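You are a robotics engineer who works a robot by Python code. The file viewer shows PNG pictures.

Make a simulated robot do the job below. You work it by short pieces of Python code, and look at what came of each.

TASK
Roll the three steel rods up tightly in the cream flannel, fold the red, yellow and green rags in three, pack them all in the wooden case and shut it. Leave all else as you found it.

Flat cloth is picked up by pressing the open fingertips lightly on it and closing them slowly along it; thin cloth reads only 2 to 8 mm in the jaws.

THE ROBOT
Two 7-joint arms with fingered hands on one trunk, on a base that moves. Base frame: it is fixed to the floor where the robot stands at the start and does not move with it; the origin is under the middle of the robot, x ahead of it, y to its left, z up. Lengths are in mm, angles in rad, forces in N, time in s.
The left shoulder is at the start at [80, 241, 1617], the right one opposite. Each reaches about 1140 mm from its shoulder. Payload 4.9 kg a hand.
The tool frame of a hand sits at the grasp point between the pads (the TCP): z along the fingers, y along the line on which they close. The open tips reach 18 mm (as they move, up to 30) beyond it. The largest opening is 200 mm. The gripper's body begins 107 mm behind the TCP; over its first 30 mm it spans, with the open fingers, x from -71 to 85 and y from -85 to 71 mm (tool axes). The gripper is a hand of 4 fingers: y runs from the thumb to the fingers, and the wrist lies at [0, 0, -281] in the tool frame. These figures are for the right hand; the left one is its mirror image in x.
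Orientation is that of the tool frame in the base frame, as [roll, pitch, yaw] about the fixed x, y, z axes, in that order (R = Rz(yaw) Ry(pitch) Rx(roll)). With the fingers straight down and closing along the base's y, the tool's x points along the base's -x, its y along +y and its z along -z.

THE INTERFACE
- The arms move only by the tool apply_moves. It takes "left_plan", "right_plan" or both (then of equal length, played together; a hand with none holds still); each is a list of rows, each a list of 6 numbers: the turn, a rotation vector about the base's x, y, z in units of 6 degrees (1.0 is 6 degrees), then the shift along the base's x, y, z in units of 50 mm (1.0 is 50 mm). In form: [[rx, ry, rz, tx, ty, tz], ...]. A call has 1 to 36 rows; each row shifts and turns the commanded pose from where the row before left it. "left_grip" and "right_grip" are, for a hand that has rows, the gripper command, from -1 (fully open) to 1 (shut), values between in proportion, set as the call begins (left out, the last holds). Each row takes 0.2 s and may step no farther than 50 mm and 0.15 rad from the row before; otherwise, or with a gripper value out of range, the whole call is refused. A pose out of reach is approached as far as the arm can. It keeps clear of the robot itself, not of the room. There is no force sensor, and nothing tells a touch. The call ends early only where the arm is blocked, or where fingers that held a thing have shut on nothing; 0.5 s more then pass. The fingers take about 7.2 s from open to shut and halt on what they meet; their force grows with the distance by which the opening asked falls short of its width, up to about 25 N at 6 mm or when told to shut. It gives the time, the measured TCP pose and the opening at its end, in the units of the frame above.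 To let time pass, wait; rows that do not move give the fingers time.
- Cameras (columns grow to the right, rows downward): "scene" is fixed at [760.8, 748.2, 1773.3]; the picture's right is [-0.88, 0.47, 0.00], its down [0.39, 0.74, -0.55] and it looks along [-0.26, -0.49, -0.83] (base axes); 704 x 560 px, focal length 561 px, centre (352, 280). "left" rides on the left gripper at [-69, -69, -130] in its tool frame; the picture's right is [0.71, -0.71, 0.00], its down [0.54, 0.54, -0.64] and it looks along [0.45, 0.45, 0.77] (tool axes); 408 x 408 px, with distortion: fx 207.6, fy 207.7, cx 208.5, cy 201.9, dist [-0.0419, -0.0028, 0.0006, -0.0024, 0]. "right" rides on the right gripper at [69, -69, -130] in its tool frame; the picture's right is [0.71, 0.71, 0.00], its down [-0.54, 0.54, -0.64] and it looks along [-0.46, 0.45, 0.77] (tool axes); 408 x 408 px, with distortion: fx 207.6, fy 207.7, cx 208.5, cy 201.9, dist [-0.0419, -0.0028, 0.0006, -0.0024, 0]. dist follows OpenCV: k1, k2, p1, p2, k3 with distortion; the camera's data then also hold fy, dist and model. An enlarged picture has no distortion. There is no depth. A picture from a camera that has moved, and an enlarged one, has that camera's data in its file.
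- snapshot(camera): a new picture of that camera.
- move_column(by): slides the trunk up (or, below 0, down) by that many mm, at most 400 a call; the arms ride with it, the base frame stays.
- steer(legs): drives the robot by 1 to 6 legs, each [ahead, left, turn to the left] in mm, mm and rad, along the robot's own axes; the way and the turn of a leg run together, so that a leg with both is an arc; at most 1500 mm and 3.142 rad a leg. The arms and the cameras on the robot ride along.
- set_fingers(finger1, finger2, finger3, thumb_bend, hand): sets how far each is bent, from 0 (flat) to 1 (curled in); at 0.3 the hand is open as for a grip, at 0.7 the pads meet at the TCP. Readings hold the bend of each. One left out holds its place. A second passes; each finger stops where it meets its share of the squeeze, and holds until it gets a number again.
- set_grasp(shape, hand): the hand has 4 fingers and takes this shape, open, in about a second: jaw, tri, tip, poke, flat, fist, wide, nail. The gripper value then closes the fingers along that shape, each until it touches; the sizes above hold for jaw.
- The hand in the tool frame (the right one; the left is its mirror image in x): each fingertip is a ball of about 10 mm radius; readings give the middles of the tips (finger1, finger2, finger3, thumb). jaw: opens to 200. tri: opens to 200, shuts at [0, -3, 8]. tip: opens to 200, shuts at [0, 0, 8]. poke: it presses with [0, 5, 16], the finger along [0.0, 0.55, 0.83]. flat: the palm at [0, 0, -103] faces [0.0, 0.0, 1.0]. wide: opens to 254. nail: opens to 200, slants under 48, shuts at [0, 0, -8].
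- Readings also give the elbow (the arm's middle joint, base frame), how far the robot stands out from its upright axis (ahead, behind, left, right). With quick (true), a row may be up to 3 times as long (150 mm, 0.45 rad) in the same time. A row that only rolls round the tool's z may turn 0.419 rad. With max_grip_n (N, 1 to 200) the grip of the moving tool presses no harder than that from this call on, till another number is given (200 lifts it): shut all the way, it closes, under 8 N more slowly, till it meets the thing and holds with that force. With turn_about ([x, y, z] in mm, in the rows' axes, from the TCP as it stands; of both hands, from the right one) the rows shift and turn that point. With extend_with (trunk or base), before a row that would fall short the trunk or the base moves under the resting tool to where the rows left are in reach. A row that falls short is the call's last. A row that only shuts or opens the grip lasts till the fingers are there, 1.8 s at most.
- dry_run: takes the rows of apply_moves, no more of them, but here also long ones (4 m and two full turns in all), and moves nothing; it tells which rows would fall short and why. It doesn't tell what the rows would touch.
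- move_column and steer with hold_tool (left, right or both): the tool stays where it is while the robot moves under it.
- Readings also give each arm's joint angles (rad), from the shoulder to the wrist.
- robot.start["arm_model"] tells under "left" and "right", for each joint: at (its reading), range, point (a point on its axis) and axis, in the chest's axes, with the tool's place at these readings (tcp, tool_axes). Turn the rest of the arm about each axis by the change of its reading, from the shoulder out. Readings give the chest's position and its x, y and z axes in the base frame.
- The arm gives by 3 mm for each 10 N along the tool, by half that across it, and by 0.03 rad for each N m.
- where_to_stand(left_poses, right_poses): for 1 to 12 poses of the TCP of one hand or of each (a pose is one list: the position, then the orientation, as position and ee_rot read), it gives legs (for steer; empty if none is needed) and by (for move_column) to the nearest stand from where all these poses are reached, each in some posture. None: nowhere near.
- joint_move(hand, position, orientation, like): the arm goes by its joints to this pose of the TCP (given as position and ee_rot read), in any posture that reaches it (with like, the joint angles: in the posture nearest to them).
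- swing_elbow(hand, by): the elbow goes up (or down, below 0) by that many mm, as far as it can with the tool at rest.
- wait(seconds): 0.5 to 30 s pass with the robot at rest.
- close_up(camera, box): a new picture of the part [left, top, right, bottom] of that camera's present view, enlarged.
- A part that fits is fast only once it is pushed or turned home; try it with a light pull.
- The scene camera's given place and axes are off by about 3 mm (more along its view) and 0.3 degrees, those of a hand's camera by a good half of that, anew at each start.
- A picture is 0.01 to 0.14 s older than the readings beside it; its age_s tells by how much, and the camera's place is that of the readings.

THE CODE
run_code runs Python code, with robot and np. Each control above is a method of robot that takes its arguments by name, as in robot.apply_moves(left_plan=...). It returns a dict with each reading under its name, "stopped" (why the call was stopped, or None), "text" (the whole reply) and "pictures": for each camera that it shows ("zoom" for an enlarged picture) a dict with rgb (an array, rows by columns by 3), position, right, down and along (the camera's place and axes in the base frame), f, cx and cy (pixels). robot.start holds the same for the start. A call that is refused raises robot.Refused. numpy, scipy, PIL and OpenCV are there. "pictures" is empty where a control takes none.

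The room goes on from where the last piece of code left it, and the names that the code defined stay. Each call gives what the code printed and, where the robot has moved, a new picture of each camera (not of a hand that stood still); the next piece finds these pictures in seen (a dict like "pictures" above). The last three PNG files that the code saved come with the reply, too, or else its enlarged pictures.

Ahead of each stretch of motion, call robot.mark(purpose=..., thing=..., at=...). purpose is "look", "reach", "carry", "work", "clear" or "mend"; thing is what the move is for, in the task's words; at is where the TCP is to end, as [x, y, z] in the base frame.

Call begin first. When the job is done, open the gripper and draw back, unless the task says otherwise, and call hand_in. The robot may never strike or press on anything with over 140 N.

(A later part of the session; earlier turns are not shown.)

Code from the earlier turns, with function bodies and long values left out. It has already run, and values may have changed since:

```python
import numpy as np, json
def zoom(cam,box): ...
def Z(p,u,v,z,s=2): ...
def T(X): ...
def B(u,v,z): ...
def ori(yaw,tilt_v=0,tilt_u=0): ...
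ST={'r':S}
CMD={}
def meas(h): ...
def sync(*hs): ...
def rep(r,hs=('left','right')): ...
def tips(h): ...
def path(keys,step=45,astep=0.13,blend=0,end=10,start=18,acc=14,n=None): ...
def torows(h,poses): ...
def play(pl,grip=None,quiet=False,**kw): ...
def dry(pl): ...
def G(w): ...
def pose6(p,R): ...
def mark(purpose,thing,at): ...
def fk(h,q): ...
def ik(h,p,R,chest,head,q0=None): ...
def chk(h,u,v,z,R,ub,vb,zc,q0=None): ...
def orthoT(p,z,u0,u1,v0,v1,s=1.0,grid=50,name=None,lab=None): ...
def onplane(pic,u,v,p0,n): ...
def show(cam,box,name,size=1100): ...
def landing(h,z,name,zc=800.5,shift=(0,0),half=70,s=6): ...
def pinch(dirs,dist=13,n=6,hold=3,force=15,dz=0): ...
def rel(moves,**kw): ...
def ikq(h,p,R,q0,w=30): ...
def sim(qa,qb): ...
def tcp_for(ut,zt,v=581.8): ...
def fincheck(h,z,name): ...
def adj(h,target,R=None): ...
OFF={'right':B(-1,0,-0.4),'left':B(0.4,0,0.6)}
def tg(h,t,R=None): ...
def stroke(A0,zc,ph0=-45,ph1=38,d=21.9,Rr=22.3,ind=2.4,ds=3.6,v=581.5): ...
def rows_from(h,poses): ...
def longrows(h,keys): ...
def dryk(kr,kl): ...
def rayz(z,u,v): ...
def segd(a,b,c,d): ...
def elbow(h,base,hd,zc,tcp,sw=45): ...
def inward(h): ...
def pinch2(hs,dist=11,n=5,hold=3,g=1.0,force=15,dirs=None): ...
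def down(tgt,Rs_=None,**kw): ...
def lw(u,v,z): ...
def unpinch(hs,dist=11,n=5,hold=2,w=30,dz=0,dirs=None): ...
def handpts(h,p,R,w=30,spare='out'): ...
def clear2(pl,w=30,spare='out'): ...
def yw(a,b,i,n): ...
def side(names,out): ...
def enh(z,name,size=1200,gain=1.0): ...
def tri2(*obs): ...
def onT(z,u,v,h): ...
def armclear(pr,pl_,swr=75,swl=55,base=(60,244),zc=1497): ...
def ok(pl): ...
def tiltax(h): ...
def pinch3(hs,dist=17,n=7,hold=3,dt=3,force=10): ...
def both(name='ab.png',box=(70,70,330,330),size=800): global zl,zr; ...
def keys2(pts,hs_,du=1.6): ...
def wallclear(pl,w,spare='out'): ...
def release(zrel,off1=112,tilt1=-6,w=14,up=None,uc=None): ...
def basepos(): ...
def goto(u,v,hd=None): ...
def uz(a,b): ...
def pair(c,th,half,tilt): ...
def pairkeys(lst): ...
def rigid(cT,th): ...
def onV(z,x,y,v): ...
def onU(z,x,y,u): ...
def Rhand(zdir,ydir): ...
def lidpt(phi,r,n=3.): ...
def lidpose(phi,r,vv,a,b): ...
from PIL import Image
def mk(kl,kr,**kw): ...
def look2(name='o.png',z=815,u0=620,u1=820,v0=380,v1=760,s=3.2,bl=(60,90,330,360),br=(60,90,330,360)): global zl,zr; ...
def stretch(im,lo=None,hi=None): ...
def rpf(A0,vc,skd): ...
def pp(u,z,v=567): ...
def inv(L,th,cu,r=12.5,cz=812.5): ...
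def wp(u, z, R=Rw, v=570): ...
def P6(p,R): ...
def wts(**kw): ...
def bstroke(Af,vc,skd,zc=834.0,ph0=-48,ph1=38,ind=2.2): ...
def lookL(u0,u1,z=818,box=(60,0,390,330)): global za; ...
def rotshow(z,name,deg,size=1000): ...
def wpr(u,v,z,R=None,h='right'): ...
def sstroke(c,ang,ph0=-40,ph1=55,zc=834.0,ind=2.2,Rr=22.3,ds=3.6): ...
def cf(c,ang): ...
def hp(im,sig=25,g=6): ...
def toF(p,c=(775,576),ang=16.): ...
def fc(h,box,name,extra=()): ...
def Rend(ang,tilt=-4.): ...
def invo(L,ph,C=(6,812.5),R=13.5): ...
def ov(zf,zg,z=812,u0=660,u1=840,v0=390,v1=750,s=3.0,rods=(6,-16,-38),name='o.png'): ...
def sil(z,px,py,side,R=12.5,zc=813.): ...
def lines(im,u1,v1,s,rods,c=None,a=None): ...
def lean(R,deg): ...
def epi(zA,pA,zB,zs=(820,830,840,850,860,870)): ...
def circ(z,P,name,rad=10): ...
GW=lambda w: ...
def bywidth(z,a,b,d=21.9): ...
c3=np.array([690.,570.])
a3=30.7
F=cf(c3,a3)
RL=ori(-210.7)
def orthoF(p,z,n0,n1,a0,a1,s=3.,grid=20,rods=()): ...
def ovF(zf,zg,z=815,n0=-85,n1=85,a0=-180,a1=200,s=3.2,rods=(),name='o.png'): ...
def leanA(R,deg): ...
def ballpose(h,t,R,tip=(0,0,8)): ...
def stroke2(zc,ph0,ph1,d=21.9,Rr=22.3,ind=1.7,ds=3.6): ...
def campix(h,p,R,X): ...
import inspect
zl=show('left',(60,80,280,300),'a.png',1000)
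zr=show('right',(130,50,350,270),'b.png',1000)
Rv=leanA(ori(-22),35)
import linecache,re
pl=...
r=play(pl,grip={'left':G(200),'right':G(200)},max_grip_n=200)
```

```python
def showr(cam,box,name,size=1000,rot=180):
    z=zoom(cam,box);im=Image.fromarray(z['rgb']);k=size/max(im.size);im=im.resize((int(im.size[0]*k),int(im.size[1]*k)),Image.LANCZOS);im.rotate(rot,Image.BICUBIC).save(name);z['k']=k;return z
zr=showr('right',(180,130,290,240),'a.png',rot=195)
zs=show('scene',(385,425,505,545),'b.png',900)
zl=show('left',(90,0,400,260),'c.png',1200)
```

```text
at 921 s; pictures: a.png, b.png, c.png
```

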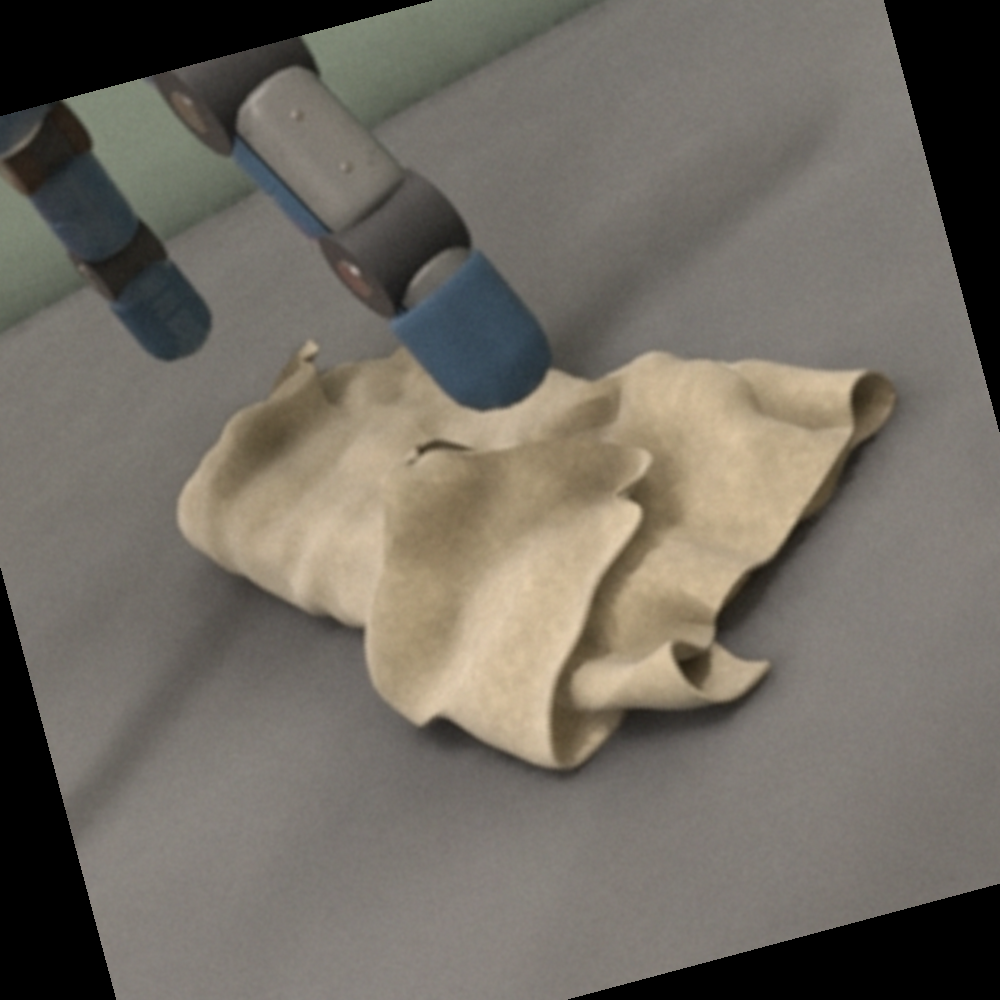

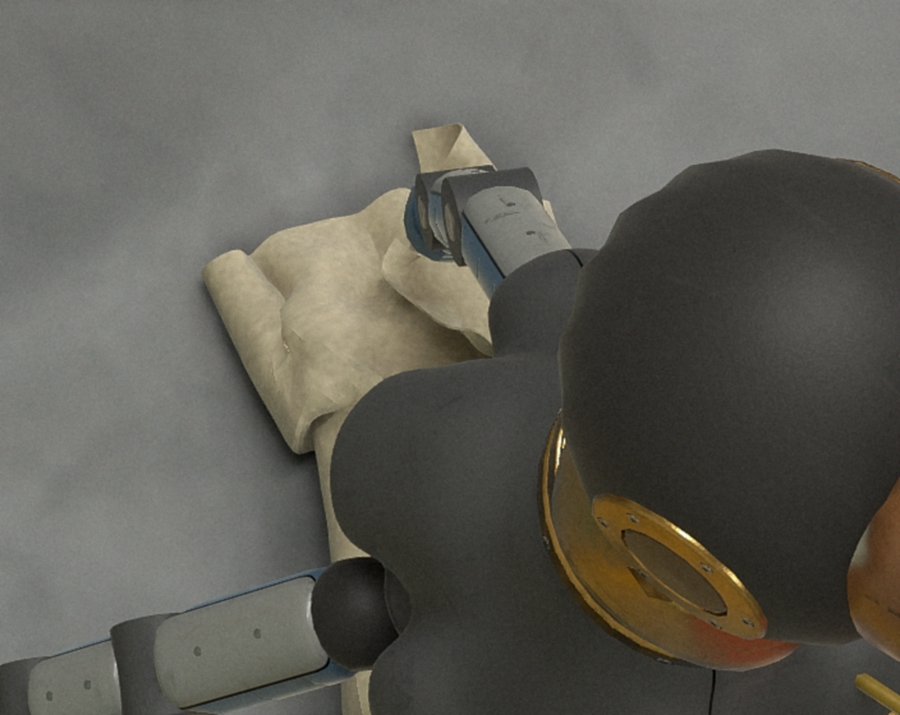

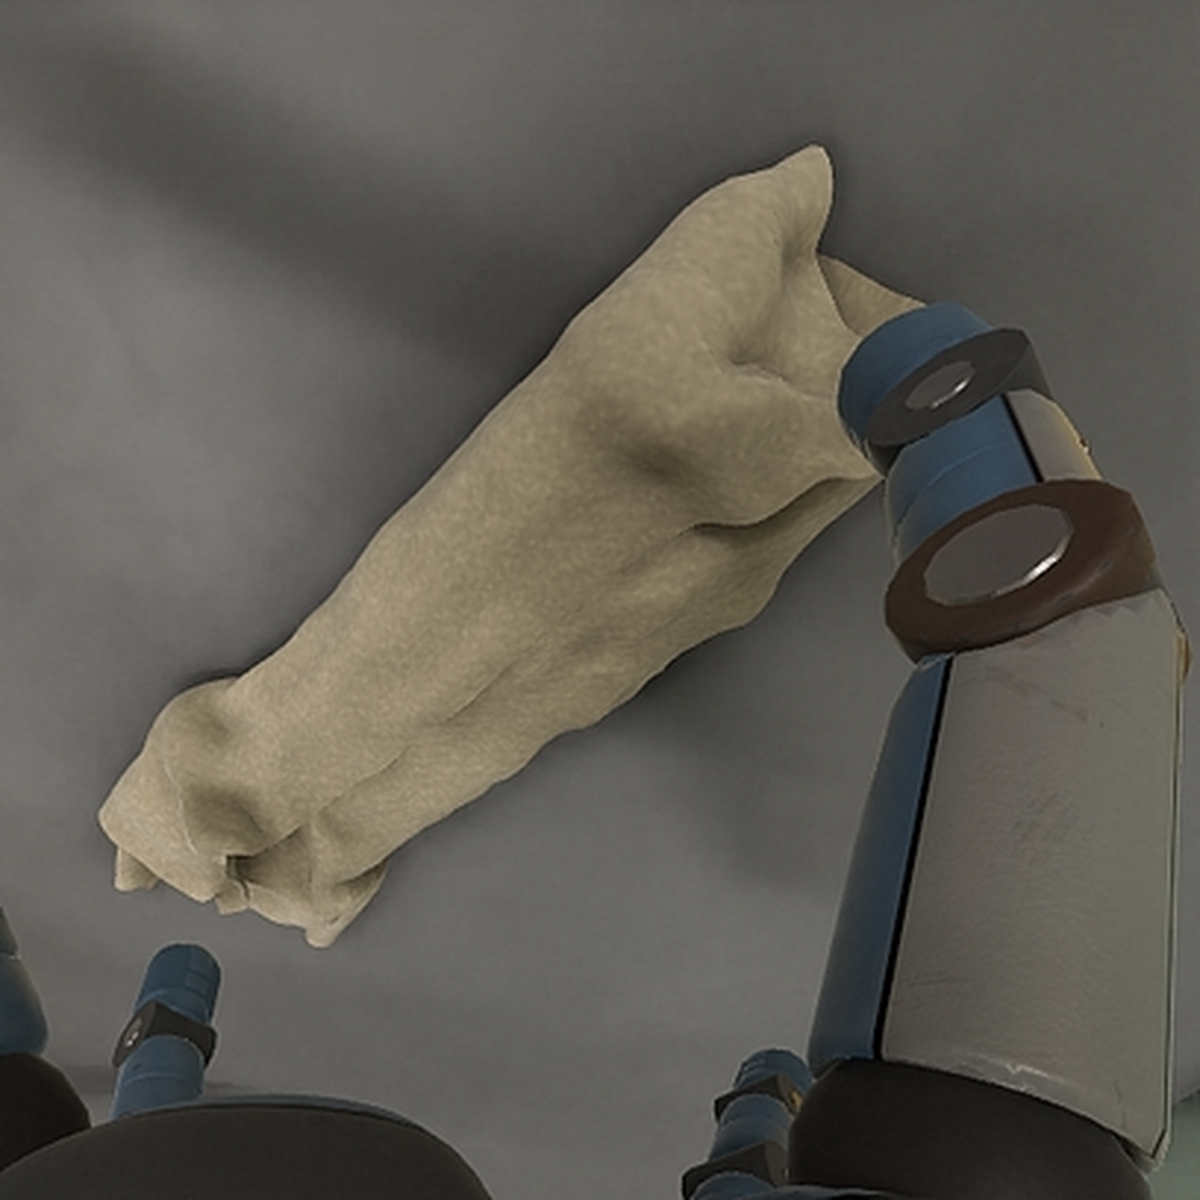

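```python
r=robot.set_fingers(finger1=0.47,finger3=0.47,finger2=0.22,thumb_bend=0.22,hand='left'); ST['r']=r; print(r['t'],r['left_bend'],r['left_fingertips'])
print([np.r_[toF(t,c3,a3),t[2]].round(1) for t in tips('left')])
```

```text
923.2 [0.35, 0.22, 0.34, 0.21] [[-97.5, 0.0, 12.2], [-0.2, 121.7, 2.1], [97.8, -0.7, 11.5], [0.2, -121.5, 0.8]]
[array([129.1,   2.3, 859.8]), array([  31.9, -119.4,  869.7]), array([-66.2,   2.9, 860.1]), array([ 31.4, 123.8, 871. ])]
at 923 s; pictures: scene, left
```

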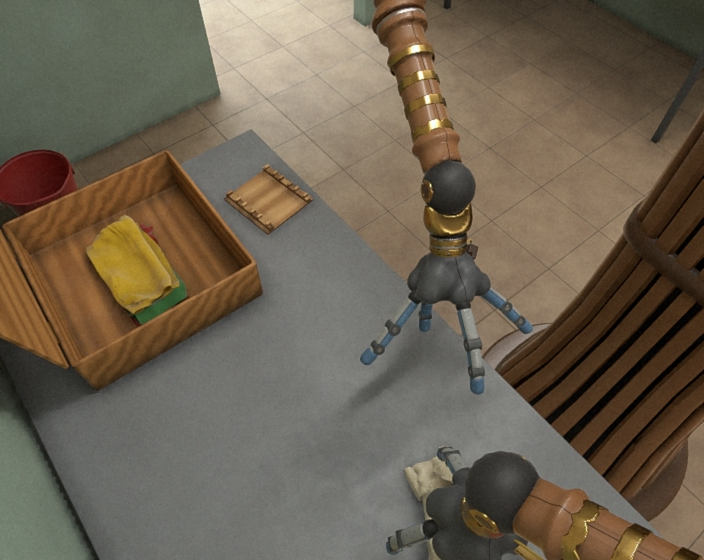

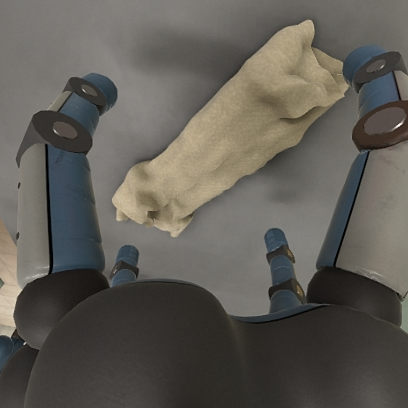

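```python
r=robot.snapshot(camera='left'); ST['r']=r; print(r['t'],r['left_bend'],r['left_fingertips'])
print([np.r_[toF(t,c3,a3),t[2]].round(1) for t in tips('left')])
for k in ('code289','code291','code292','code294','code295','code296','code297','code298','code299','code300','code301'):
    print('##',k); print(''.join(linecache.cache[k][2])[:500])
```

```text
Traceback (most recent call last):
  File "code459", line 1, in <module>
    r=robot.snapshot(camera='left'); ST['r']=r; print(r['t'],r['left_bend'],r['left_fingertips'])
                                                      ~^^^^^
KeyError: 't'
at 923 s; pictures: none, as the robot has not moved
```

```python
r=robot.wait(seconds=0.5); ST['r']=r; print(r['t'],r['left_bend'],r['left_fingertips'])
def tF(h='left'): return [np.r_[toF(t,c3,a3),t[2]].round(1).tolist() for t in tips(h)]
print(tF())
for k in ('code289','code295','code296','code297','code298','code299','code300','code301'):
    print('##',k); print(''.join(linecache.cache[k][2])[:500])
```

```text
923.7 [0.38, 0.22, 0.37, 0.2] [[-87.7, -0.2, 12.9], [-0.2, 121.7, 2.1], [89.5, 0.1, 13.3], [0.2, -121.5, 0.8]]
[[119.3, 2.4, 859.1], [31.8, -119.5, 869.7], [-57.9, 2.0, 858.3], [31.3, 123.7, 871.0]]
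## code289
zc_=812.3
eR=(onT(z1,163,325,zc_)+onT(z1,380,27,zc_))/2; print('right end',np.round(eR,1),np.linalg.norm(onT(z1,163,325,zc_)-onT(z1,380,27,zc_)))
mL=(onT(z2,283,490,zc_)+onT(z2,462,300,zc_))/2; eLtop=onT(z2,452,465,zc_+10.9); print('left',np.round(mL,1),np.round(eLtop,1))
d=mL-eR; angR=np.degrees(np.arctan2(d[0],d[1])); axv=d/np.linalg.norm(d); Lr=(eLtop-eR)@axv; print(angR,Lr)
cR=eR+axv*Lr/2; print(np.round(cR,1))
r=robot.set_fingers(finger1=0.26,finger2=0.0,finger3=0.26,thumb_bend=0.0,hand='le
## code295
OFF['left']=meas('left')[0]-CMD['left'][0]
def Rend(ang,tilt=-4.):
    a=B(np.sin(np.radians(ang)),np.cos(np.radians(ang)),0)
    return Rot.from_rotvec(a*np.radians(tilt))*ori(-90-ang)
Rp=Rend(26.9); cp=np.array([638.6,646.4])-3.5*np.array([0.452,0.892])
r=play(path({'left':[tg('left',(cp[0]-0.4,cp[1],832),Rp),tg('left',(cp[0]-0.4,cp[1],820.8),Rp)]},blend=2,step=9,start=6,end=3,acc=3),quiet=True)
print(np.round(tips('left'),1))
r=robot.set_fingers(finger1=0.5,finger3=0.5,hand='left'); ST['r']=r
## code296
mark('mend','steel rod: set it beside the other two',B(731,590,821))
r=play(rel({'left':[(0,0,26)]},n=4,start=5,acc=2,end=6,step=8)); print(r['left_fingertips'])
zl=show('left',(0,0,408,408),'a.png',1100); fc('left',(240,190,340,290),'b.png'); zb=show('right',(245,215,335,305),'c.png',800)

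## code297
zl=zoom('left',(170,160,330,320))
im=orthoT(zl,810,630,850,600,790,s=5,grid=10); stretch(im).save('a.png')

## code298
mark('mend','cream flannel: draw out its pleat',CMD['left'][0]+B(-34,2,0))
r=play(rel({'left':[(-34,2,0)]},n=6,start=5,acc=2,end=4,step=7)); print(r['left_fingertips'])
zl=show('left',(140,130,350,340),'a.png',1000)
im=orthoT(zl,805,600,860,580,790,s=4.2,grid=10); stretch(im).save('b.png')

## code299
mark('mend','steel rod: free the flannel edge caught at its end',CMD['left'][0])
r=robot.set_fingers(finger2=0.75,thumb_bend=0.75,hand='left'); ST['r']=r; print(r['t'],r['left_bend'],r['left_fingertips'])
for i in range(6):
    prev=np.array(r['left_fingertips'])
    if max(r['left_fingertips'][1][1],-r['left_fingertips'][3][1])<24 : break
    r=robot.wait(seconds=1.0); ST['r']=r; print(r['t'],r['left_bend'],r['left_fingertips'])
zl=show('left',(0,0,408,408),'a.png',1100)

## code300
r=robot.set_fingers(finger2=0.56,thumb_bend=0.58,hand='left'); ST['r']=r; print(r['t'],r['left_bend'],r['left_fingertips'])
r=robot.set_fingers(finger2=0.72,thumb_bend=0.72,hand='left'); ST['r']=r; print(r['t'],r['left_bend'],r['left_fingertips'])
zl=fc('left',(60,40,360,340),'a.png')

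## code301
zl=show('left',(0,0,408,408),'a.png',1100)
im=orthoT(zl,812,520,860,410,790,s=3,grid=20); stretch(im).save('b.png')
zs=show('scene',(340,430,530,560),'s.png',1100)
at 924 s; pictures: scene, left
```

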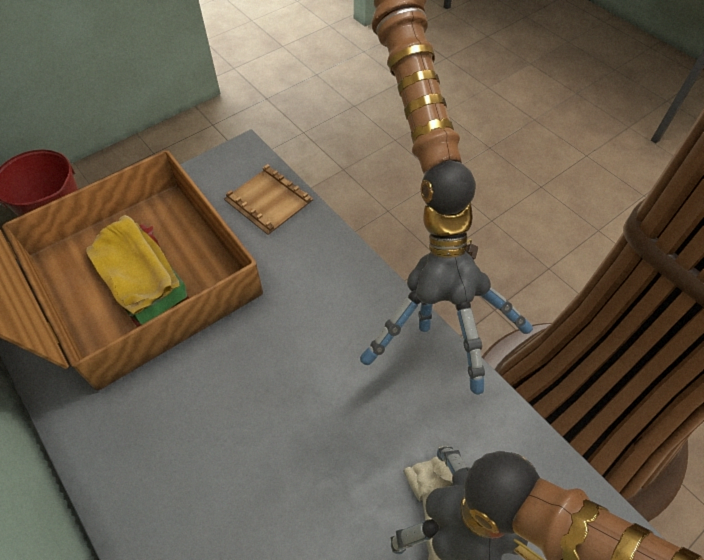

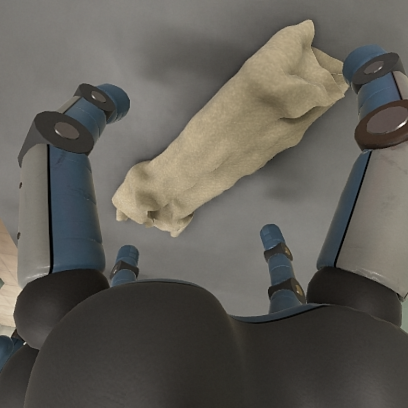

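```python
OFF['left']=meas('left')[0]-CMD['left'][0]
r=play(path({'left':[tg('left',F(31.3,2.5,842),RL)]},step=9,start=5,end=3,acc=3)); print(r['left_bend'],r['left_fingertips']); print(tF())
zr=showr('right',(180,130,290,240),'a.png',rot=195)
zl=show('left',(60,0,408,300),'c.png',1200)
```

```text
left t=925.2 T [664.3 588.5 841.3] err [ 1.3 -0.7 -2. ] rot err 0.2 w 126.4 fingers bend [0.47, 0.22, 0.47, 0.31] q [0.408, 1.258, -2.11, 1.552, 1.218, -1.054, -0.775]
[0.47, 0.22, 0.47, 0.31] [[-67.5, 0.4, 7.8], [-0.2, 121.7, 2.1], [68.0, 0.2, 7.6], [-0.2, -123.7, 1.6]]
[[99.0, 2.3, 833.6], [31.5, -118.9, 839.2], [-36.5, 2.8, 833.6], [31.9, 126.5, 839.8]]
at 925 s; pictures: scene, left, a.png, c.png
```

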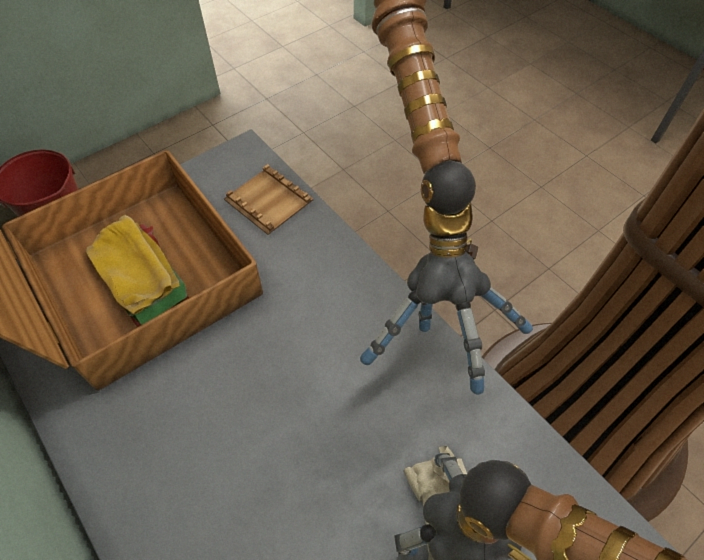

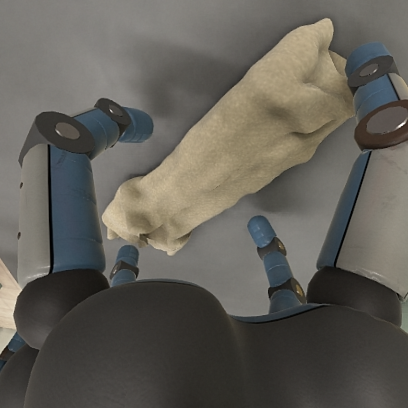

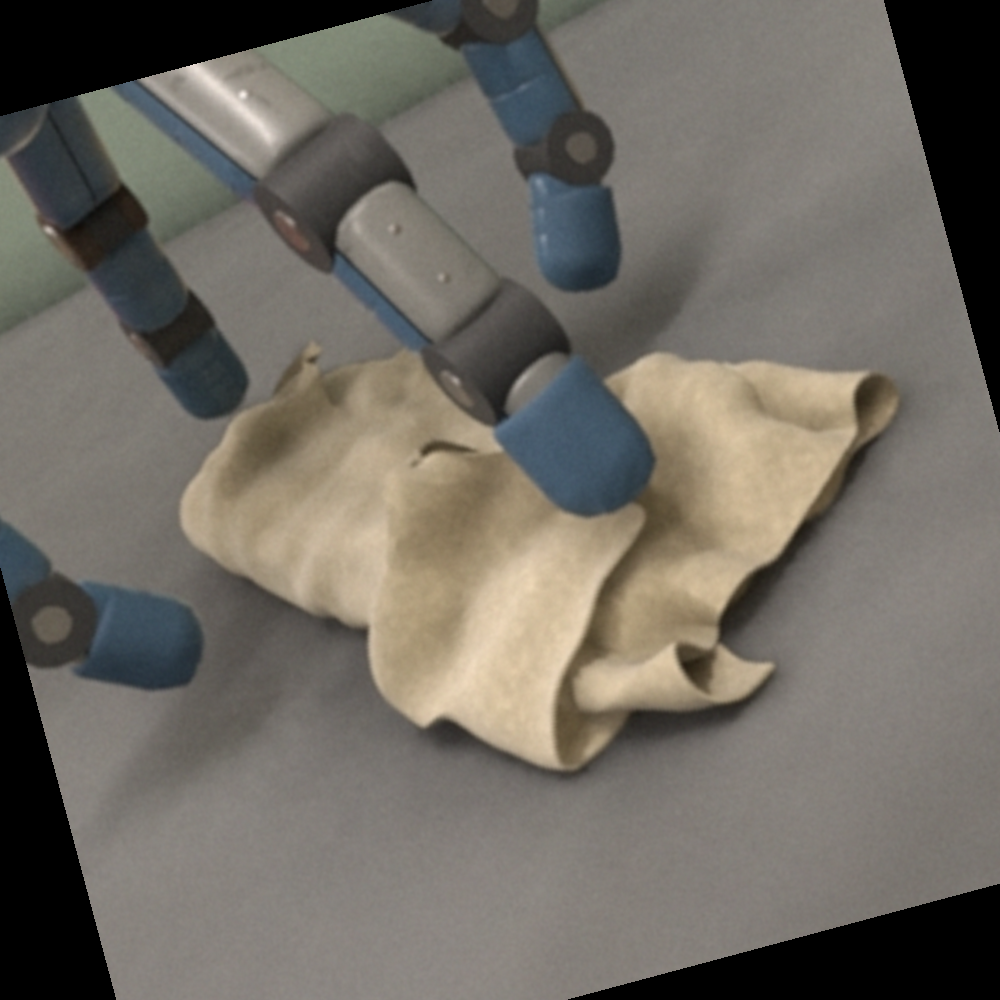

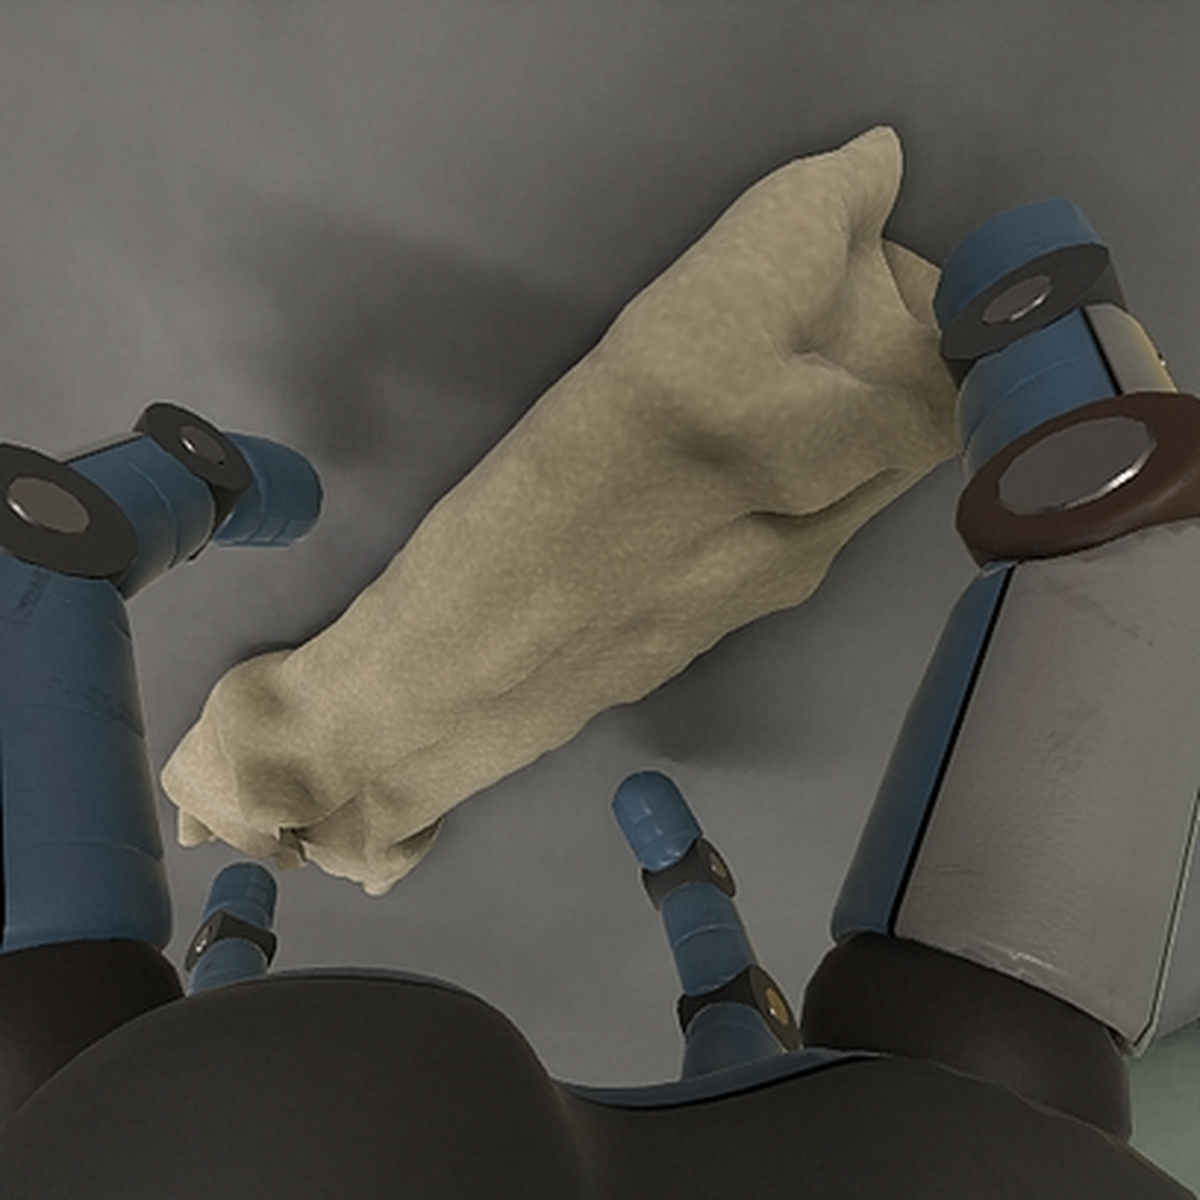

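```python
OFF['left']=meas('left')[0]-CMD['left'][0]
r=play(path({'left':[tg('left',F(31.3,1.8,821),RL)]},step=6,start=4,end=2,acc=2)); print(r['left_bend'],r['left_fingertips']); print(tF())
zr=showr('right',(180,130,290,240),'a.png',rot=195)
zs=show('scene',(385,425,505,545),'b.png',900)
zl=show('left',(60,0,408,300),'c.png',1200)
```

```text
left t=926.5 T [664.8 587.5 821.9] err [ 2.1 -0.7 -1.1] rot err 0.1 w 126.8 fingers bend [0.47, 0.22, 0.47, 0.31] q [0.391, 1.236, -2.126, 1.508, 1.213, -1.026, -0.787]
[0.47, 0.22, 0.47, 0.31] [[-67.5, 0.4, 7.8], [-0.2, 121.7, 2.1], [68.0, 0.2, 7.6], [0.0, -125.6, 0.7]]
[[98.2, 1.8, 814.2], [30.9, -119.5, 819.8], [-37.3, 2.0, 814.2], [30.6, 127.8, 821.1]]
at 927 s; pictures: scene, left, a.png, b.png, c.png
```

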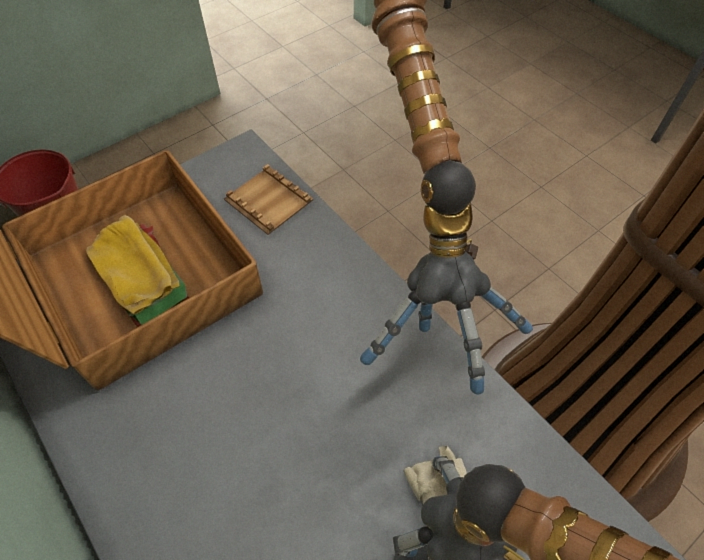

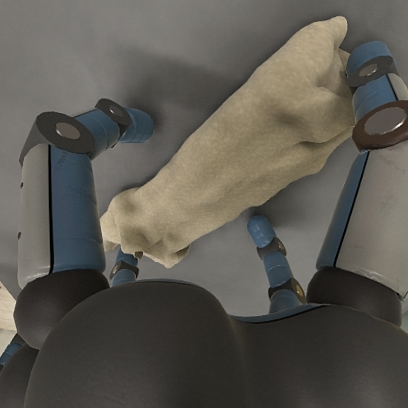

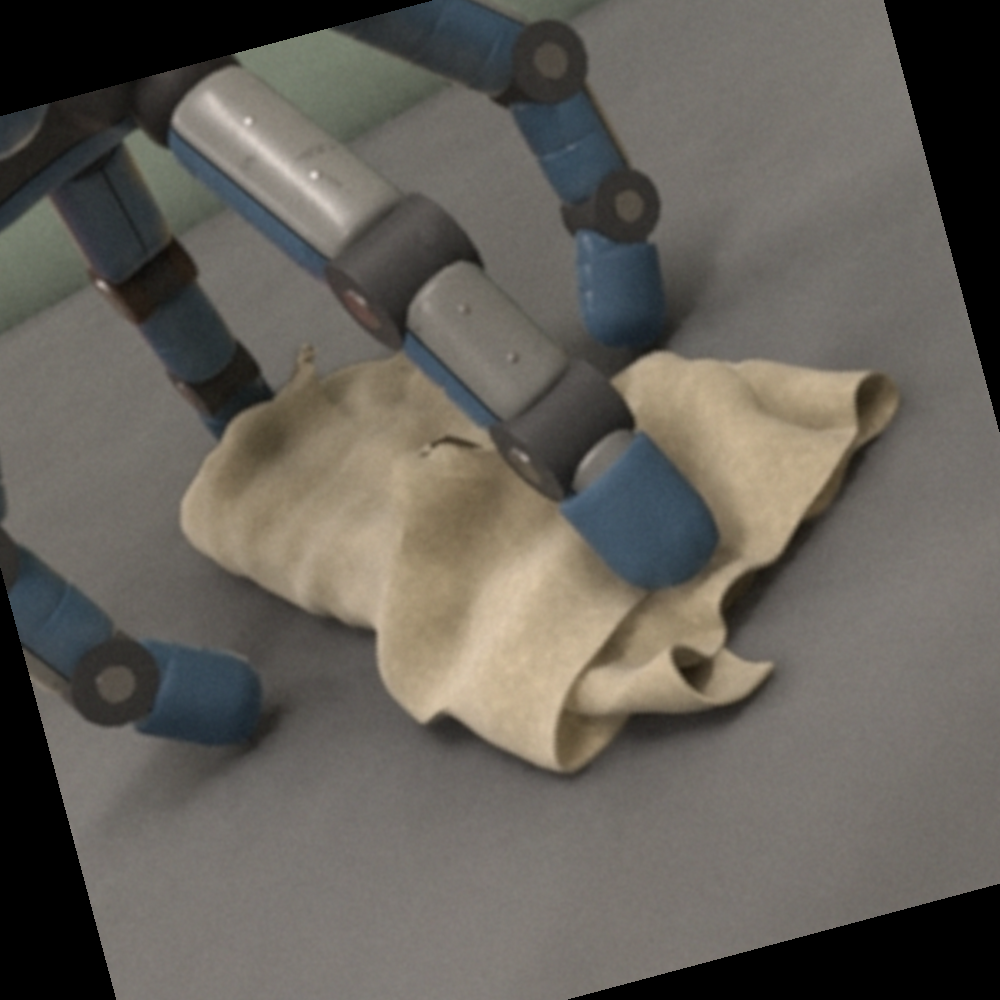

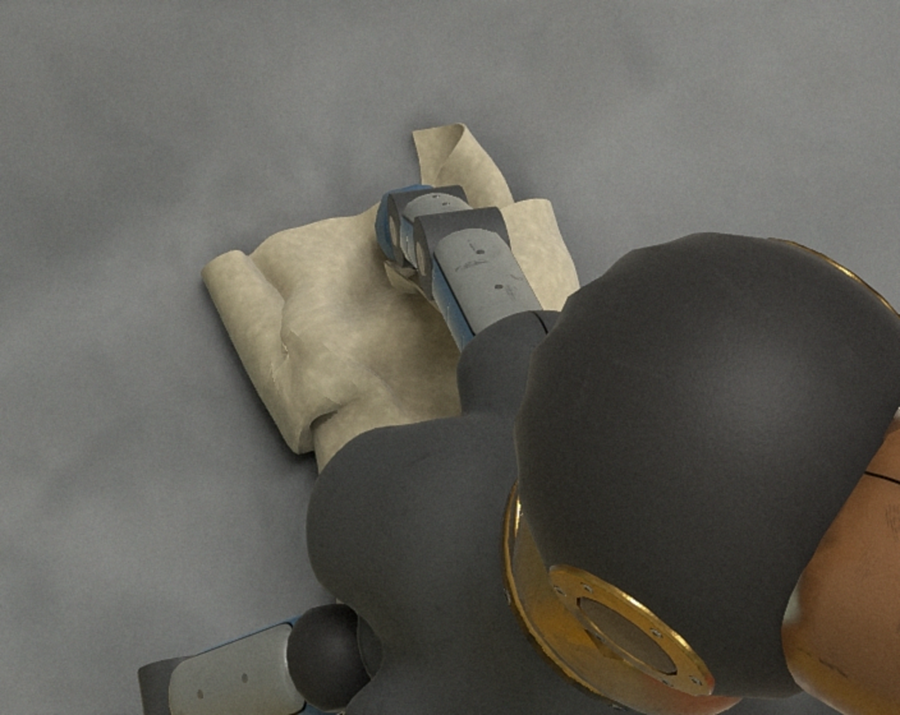

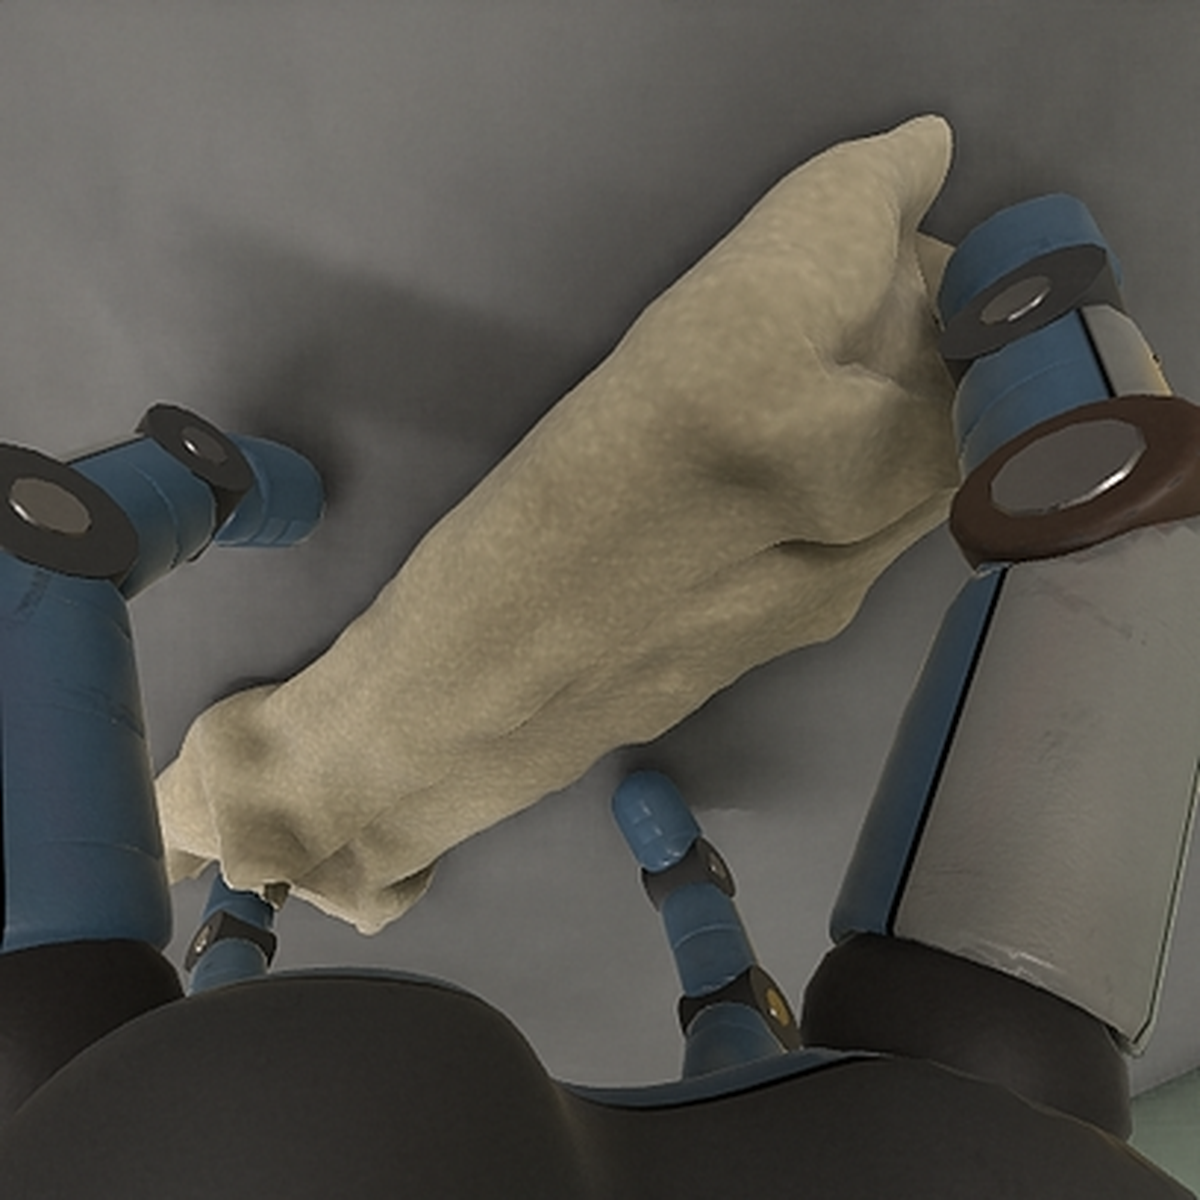

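```python
r=play(rel({'left':[(0,0,-1.6)]},n=1),quiet=True)
r=robot.set_fingers(finger2=0.36,thumb_bend=0.36,hand='left'); ST['r']=r; print(r['t'],r['left_bend'],r['left_fingertips']); print(tF())
zr=showr('right',(180,130,290,240),'a.png',rot=195)
zs=show('scene',(385,425,505,545),'b.png',900)
zl=show('left',(60,0,408,300),'c.png',1200)
```

```text
928.4 [0.47, 0.25, 0.47, 0.36] [[-67.1, 0.0, 8.2], [0.1, 118.6, 2.9], [67.1, -0.1, 7.7], [0.4, -102.5, 6.1]]
[[98.1, 1.9, 811.6], [30.9, -116.7, 816.6], [-36.1, 2.0, 811.9], [30.5, 104.4, 813.8]]
at 928 s; pictures: scene, left, a.png, b.png, c.png
```

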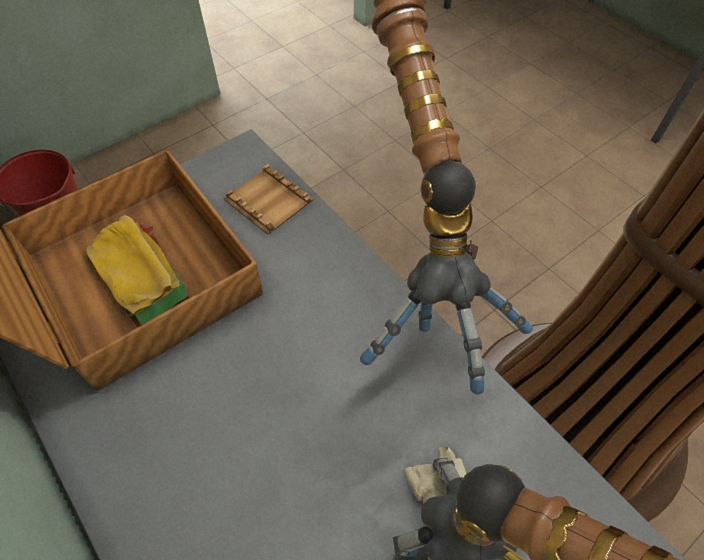

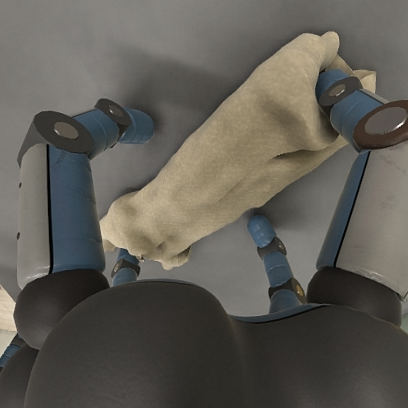

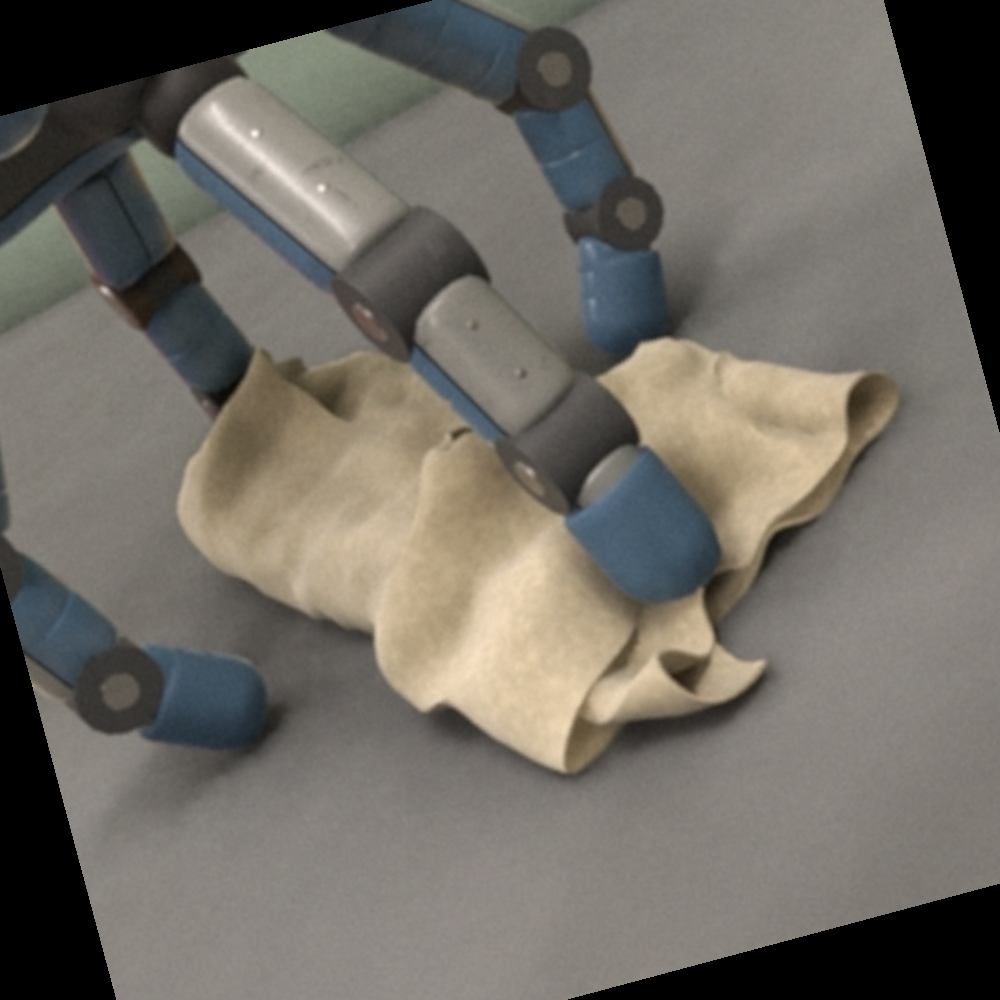

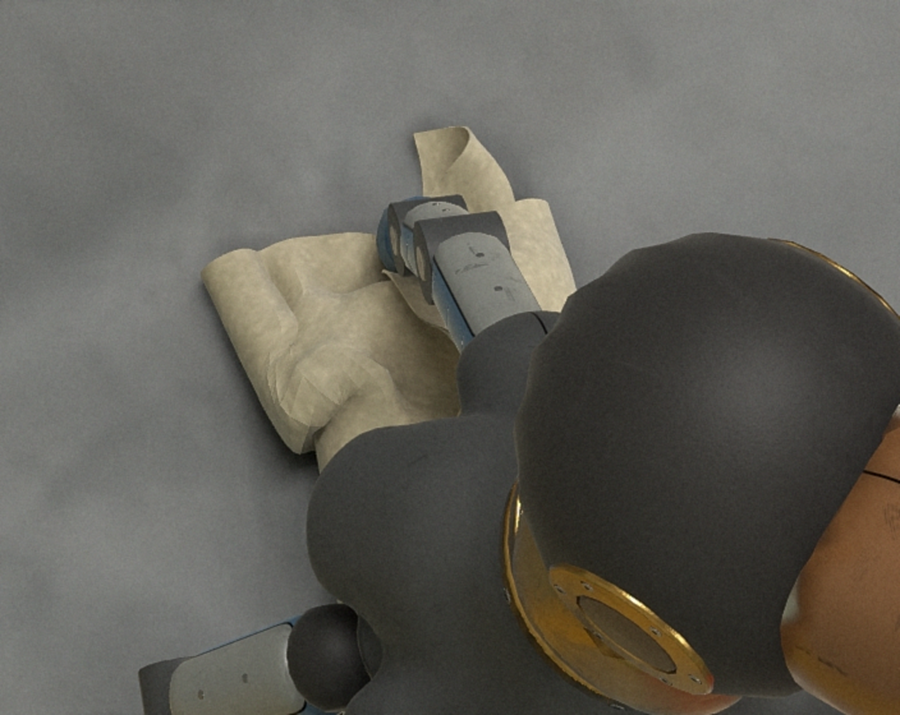

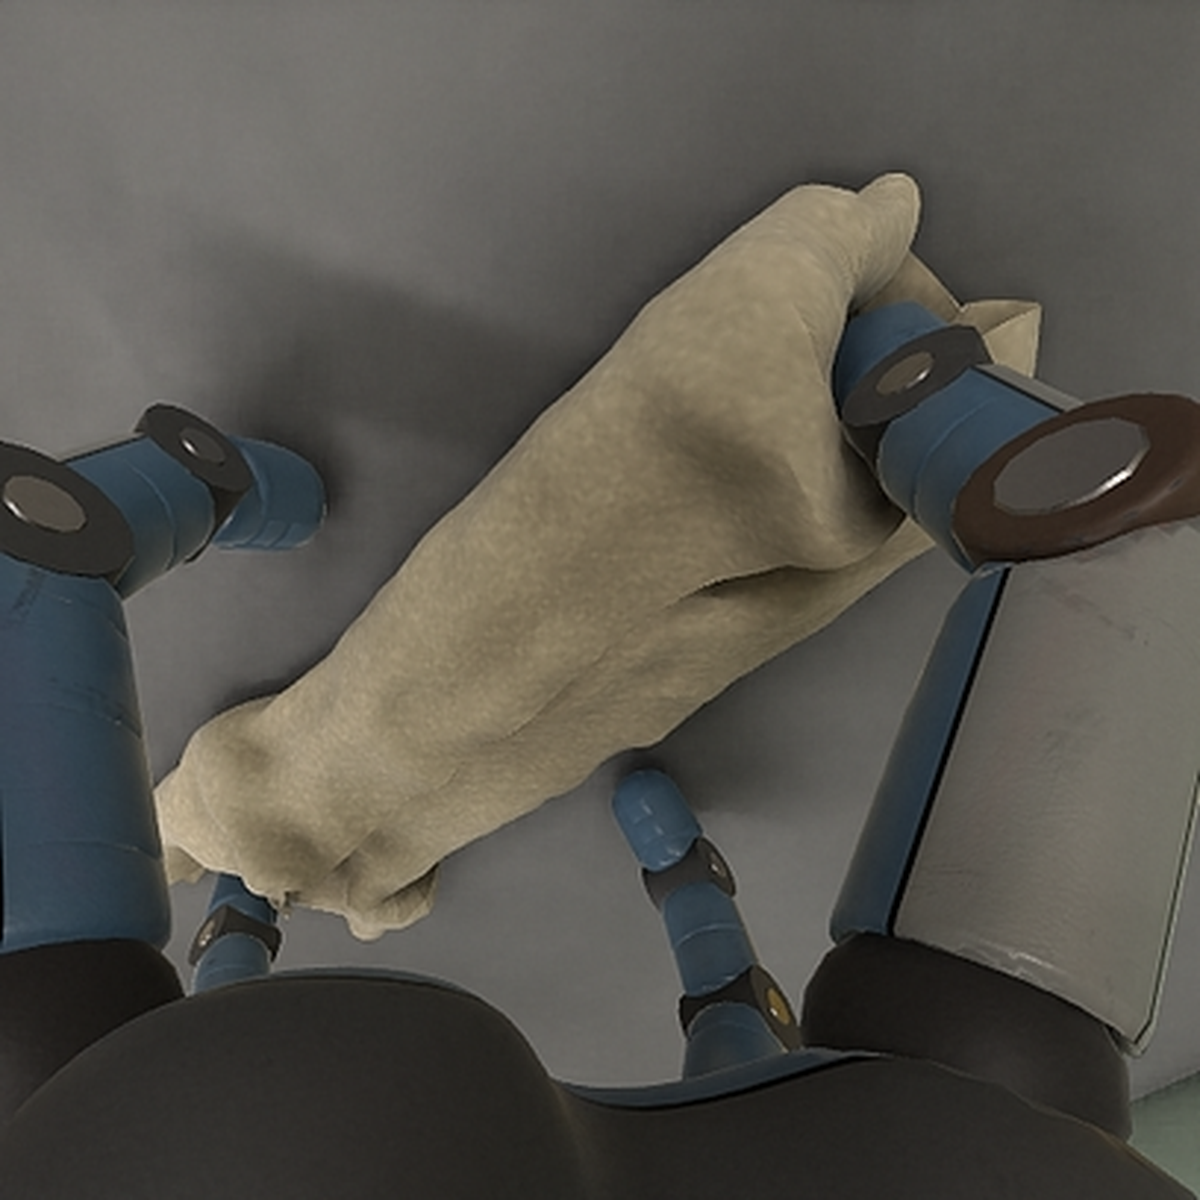

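```python
r=robot.wait(seconds=0.5); ST['r']=r; print(r['t'],r['left_bend'],r['left_fingertips'],r['left_grip_width']); print(tF()); print(r['text'][:600])
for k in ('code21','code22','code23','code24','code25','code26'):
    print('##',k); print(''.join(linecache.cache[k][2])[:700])
zr=showr('right',(195,140,275,220),'a.png',rot=195)
zl=show('left',(250,20,400,170),'c.png',1000)
zl2=show('left',(85,160,215,290),'b.png',1000)
```

```text
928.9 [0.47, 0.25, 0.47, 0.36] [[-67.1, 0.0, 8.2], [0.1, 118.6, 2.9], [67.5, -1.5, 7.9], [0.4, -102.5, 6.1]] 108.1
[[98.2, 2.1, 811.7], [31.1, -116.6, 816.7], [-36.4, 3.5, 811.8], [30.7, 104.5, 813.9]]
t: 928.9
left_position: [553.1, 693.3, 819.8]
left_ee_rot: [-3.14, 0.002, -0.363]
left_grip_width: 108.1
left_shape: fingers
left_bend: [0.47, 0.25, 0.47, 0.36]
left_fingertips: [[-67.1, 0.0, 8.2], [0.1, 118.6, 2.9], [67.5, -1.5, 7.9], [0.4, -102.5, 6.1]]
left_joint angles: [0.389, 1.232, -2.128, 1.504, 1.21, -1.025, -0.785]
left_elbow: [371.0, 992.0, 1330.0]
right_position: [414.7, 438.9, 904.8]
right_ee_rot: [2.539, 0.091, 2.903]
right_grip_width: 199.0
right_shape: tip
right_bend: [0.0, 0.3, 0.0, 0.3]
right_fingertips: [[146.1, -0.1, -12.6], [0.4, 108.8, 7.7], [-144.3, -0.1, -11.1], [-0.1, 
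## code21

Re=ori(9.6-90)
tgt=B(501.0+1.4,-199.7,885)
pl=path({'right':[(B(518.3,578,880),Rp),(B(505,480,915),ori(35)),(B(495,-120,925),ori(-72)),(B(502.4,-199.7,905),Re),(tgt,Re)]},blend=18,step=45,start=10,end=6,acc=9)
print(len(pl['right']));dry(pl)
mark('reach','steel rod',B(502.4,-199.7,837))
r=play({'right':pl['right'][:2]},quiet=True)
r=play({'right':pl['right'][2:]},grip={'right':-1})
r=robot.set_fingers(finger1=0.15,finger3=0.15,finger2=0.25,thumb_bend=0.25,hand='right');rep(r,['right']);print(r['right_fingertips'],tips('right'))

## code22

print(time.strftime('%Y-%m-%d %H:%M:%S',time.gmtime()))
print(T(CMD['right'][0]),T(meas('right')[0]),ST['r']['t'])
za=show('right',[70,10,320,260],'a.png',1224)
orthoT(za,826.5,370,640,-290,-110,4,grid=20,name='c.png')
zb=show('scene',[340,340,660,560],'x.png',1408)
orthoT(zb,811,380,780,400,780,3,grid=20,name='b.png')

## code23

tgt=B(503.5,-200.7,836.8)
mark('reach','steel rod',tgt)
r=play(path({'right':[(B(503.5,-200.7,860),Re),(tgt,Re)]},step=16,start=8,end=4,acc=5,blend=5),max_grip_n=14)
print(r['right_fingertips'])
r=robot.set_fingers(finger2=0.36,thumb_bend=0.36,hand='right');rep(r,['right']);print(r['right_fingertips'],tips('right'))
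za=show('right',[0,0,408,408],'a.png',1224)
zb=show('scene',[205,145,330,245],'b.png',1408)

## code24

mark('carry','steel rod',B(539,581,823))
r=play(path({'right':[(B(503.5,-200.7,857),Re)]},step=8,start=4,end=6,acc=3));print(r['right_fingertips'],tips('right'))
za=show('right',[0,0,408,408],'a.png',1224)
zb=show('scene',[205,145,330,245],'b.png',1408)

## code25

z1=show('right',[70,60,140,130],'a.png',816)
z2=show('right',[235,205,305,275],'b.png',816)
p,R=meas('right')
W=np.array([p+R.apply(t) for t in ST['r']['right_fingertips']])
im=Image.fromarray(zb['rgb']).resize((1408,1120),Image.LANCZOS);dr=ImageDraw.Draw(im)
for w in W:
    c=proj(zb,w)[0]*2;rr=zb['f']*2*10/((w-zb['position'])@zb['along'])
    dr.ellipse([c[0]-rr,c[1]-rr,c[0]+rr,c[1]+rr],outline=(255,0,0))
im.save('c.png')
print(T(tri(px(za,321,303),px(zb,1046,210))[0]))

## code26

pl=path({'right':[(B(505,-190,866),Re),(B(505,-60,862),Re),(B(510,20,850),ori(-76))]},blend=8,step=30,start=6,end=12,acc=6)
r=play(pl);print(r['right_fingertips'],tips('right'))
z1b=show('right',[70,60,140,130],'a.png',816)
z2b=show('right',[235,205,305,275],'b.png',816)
at 929 s; pictures: scene, a.png, c.png, b.png
```

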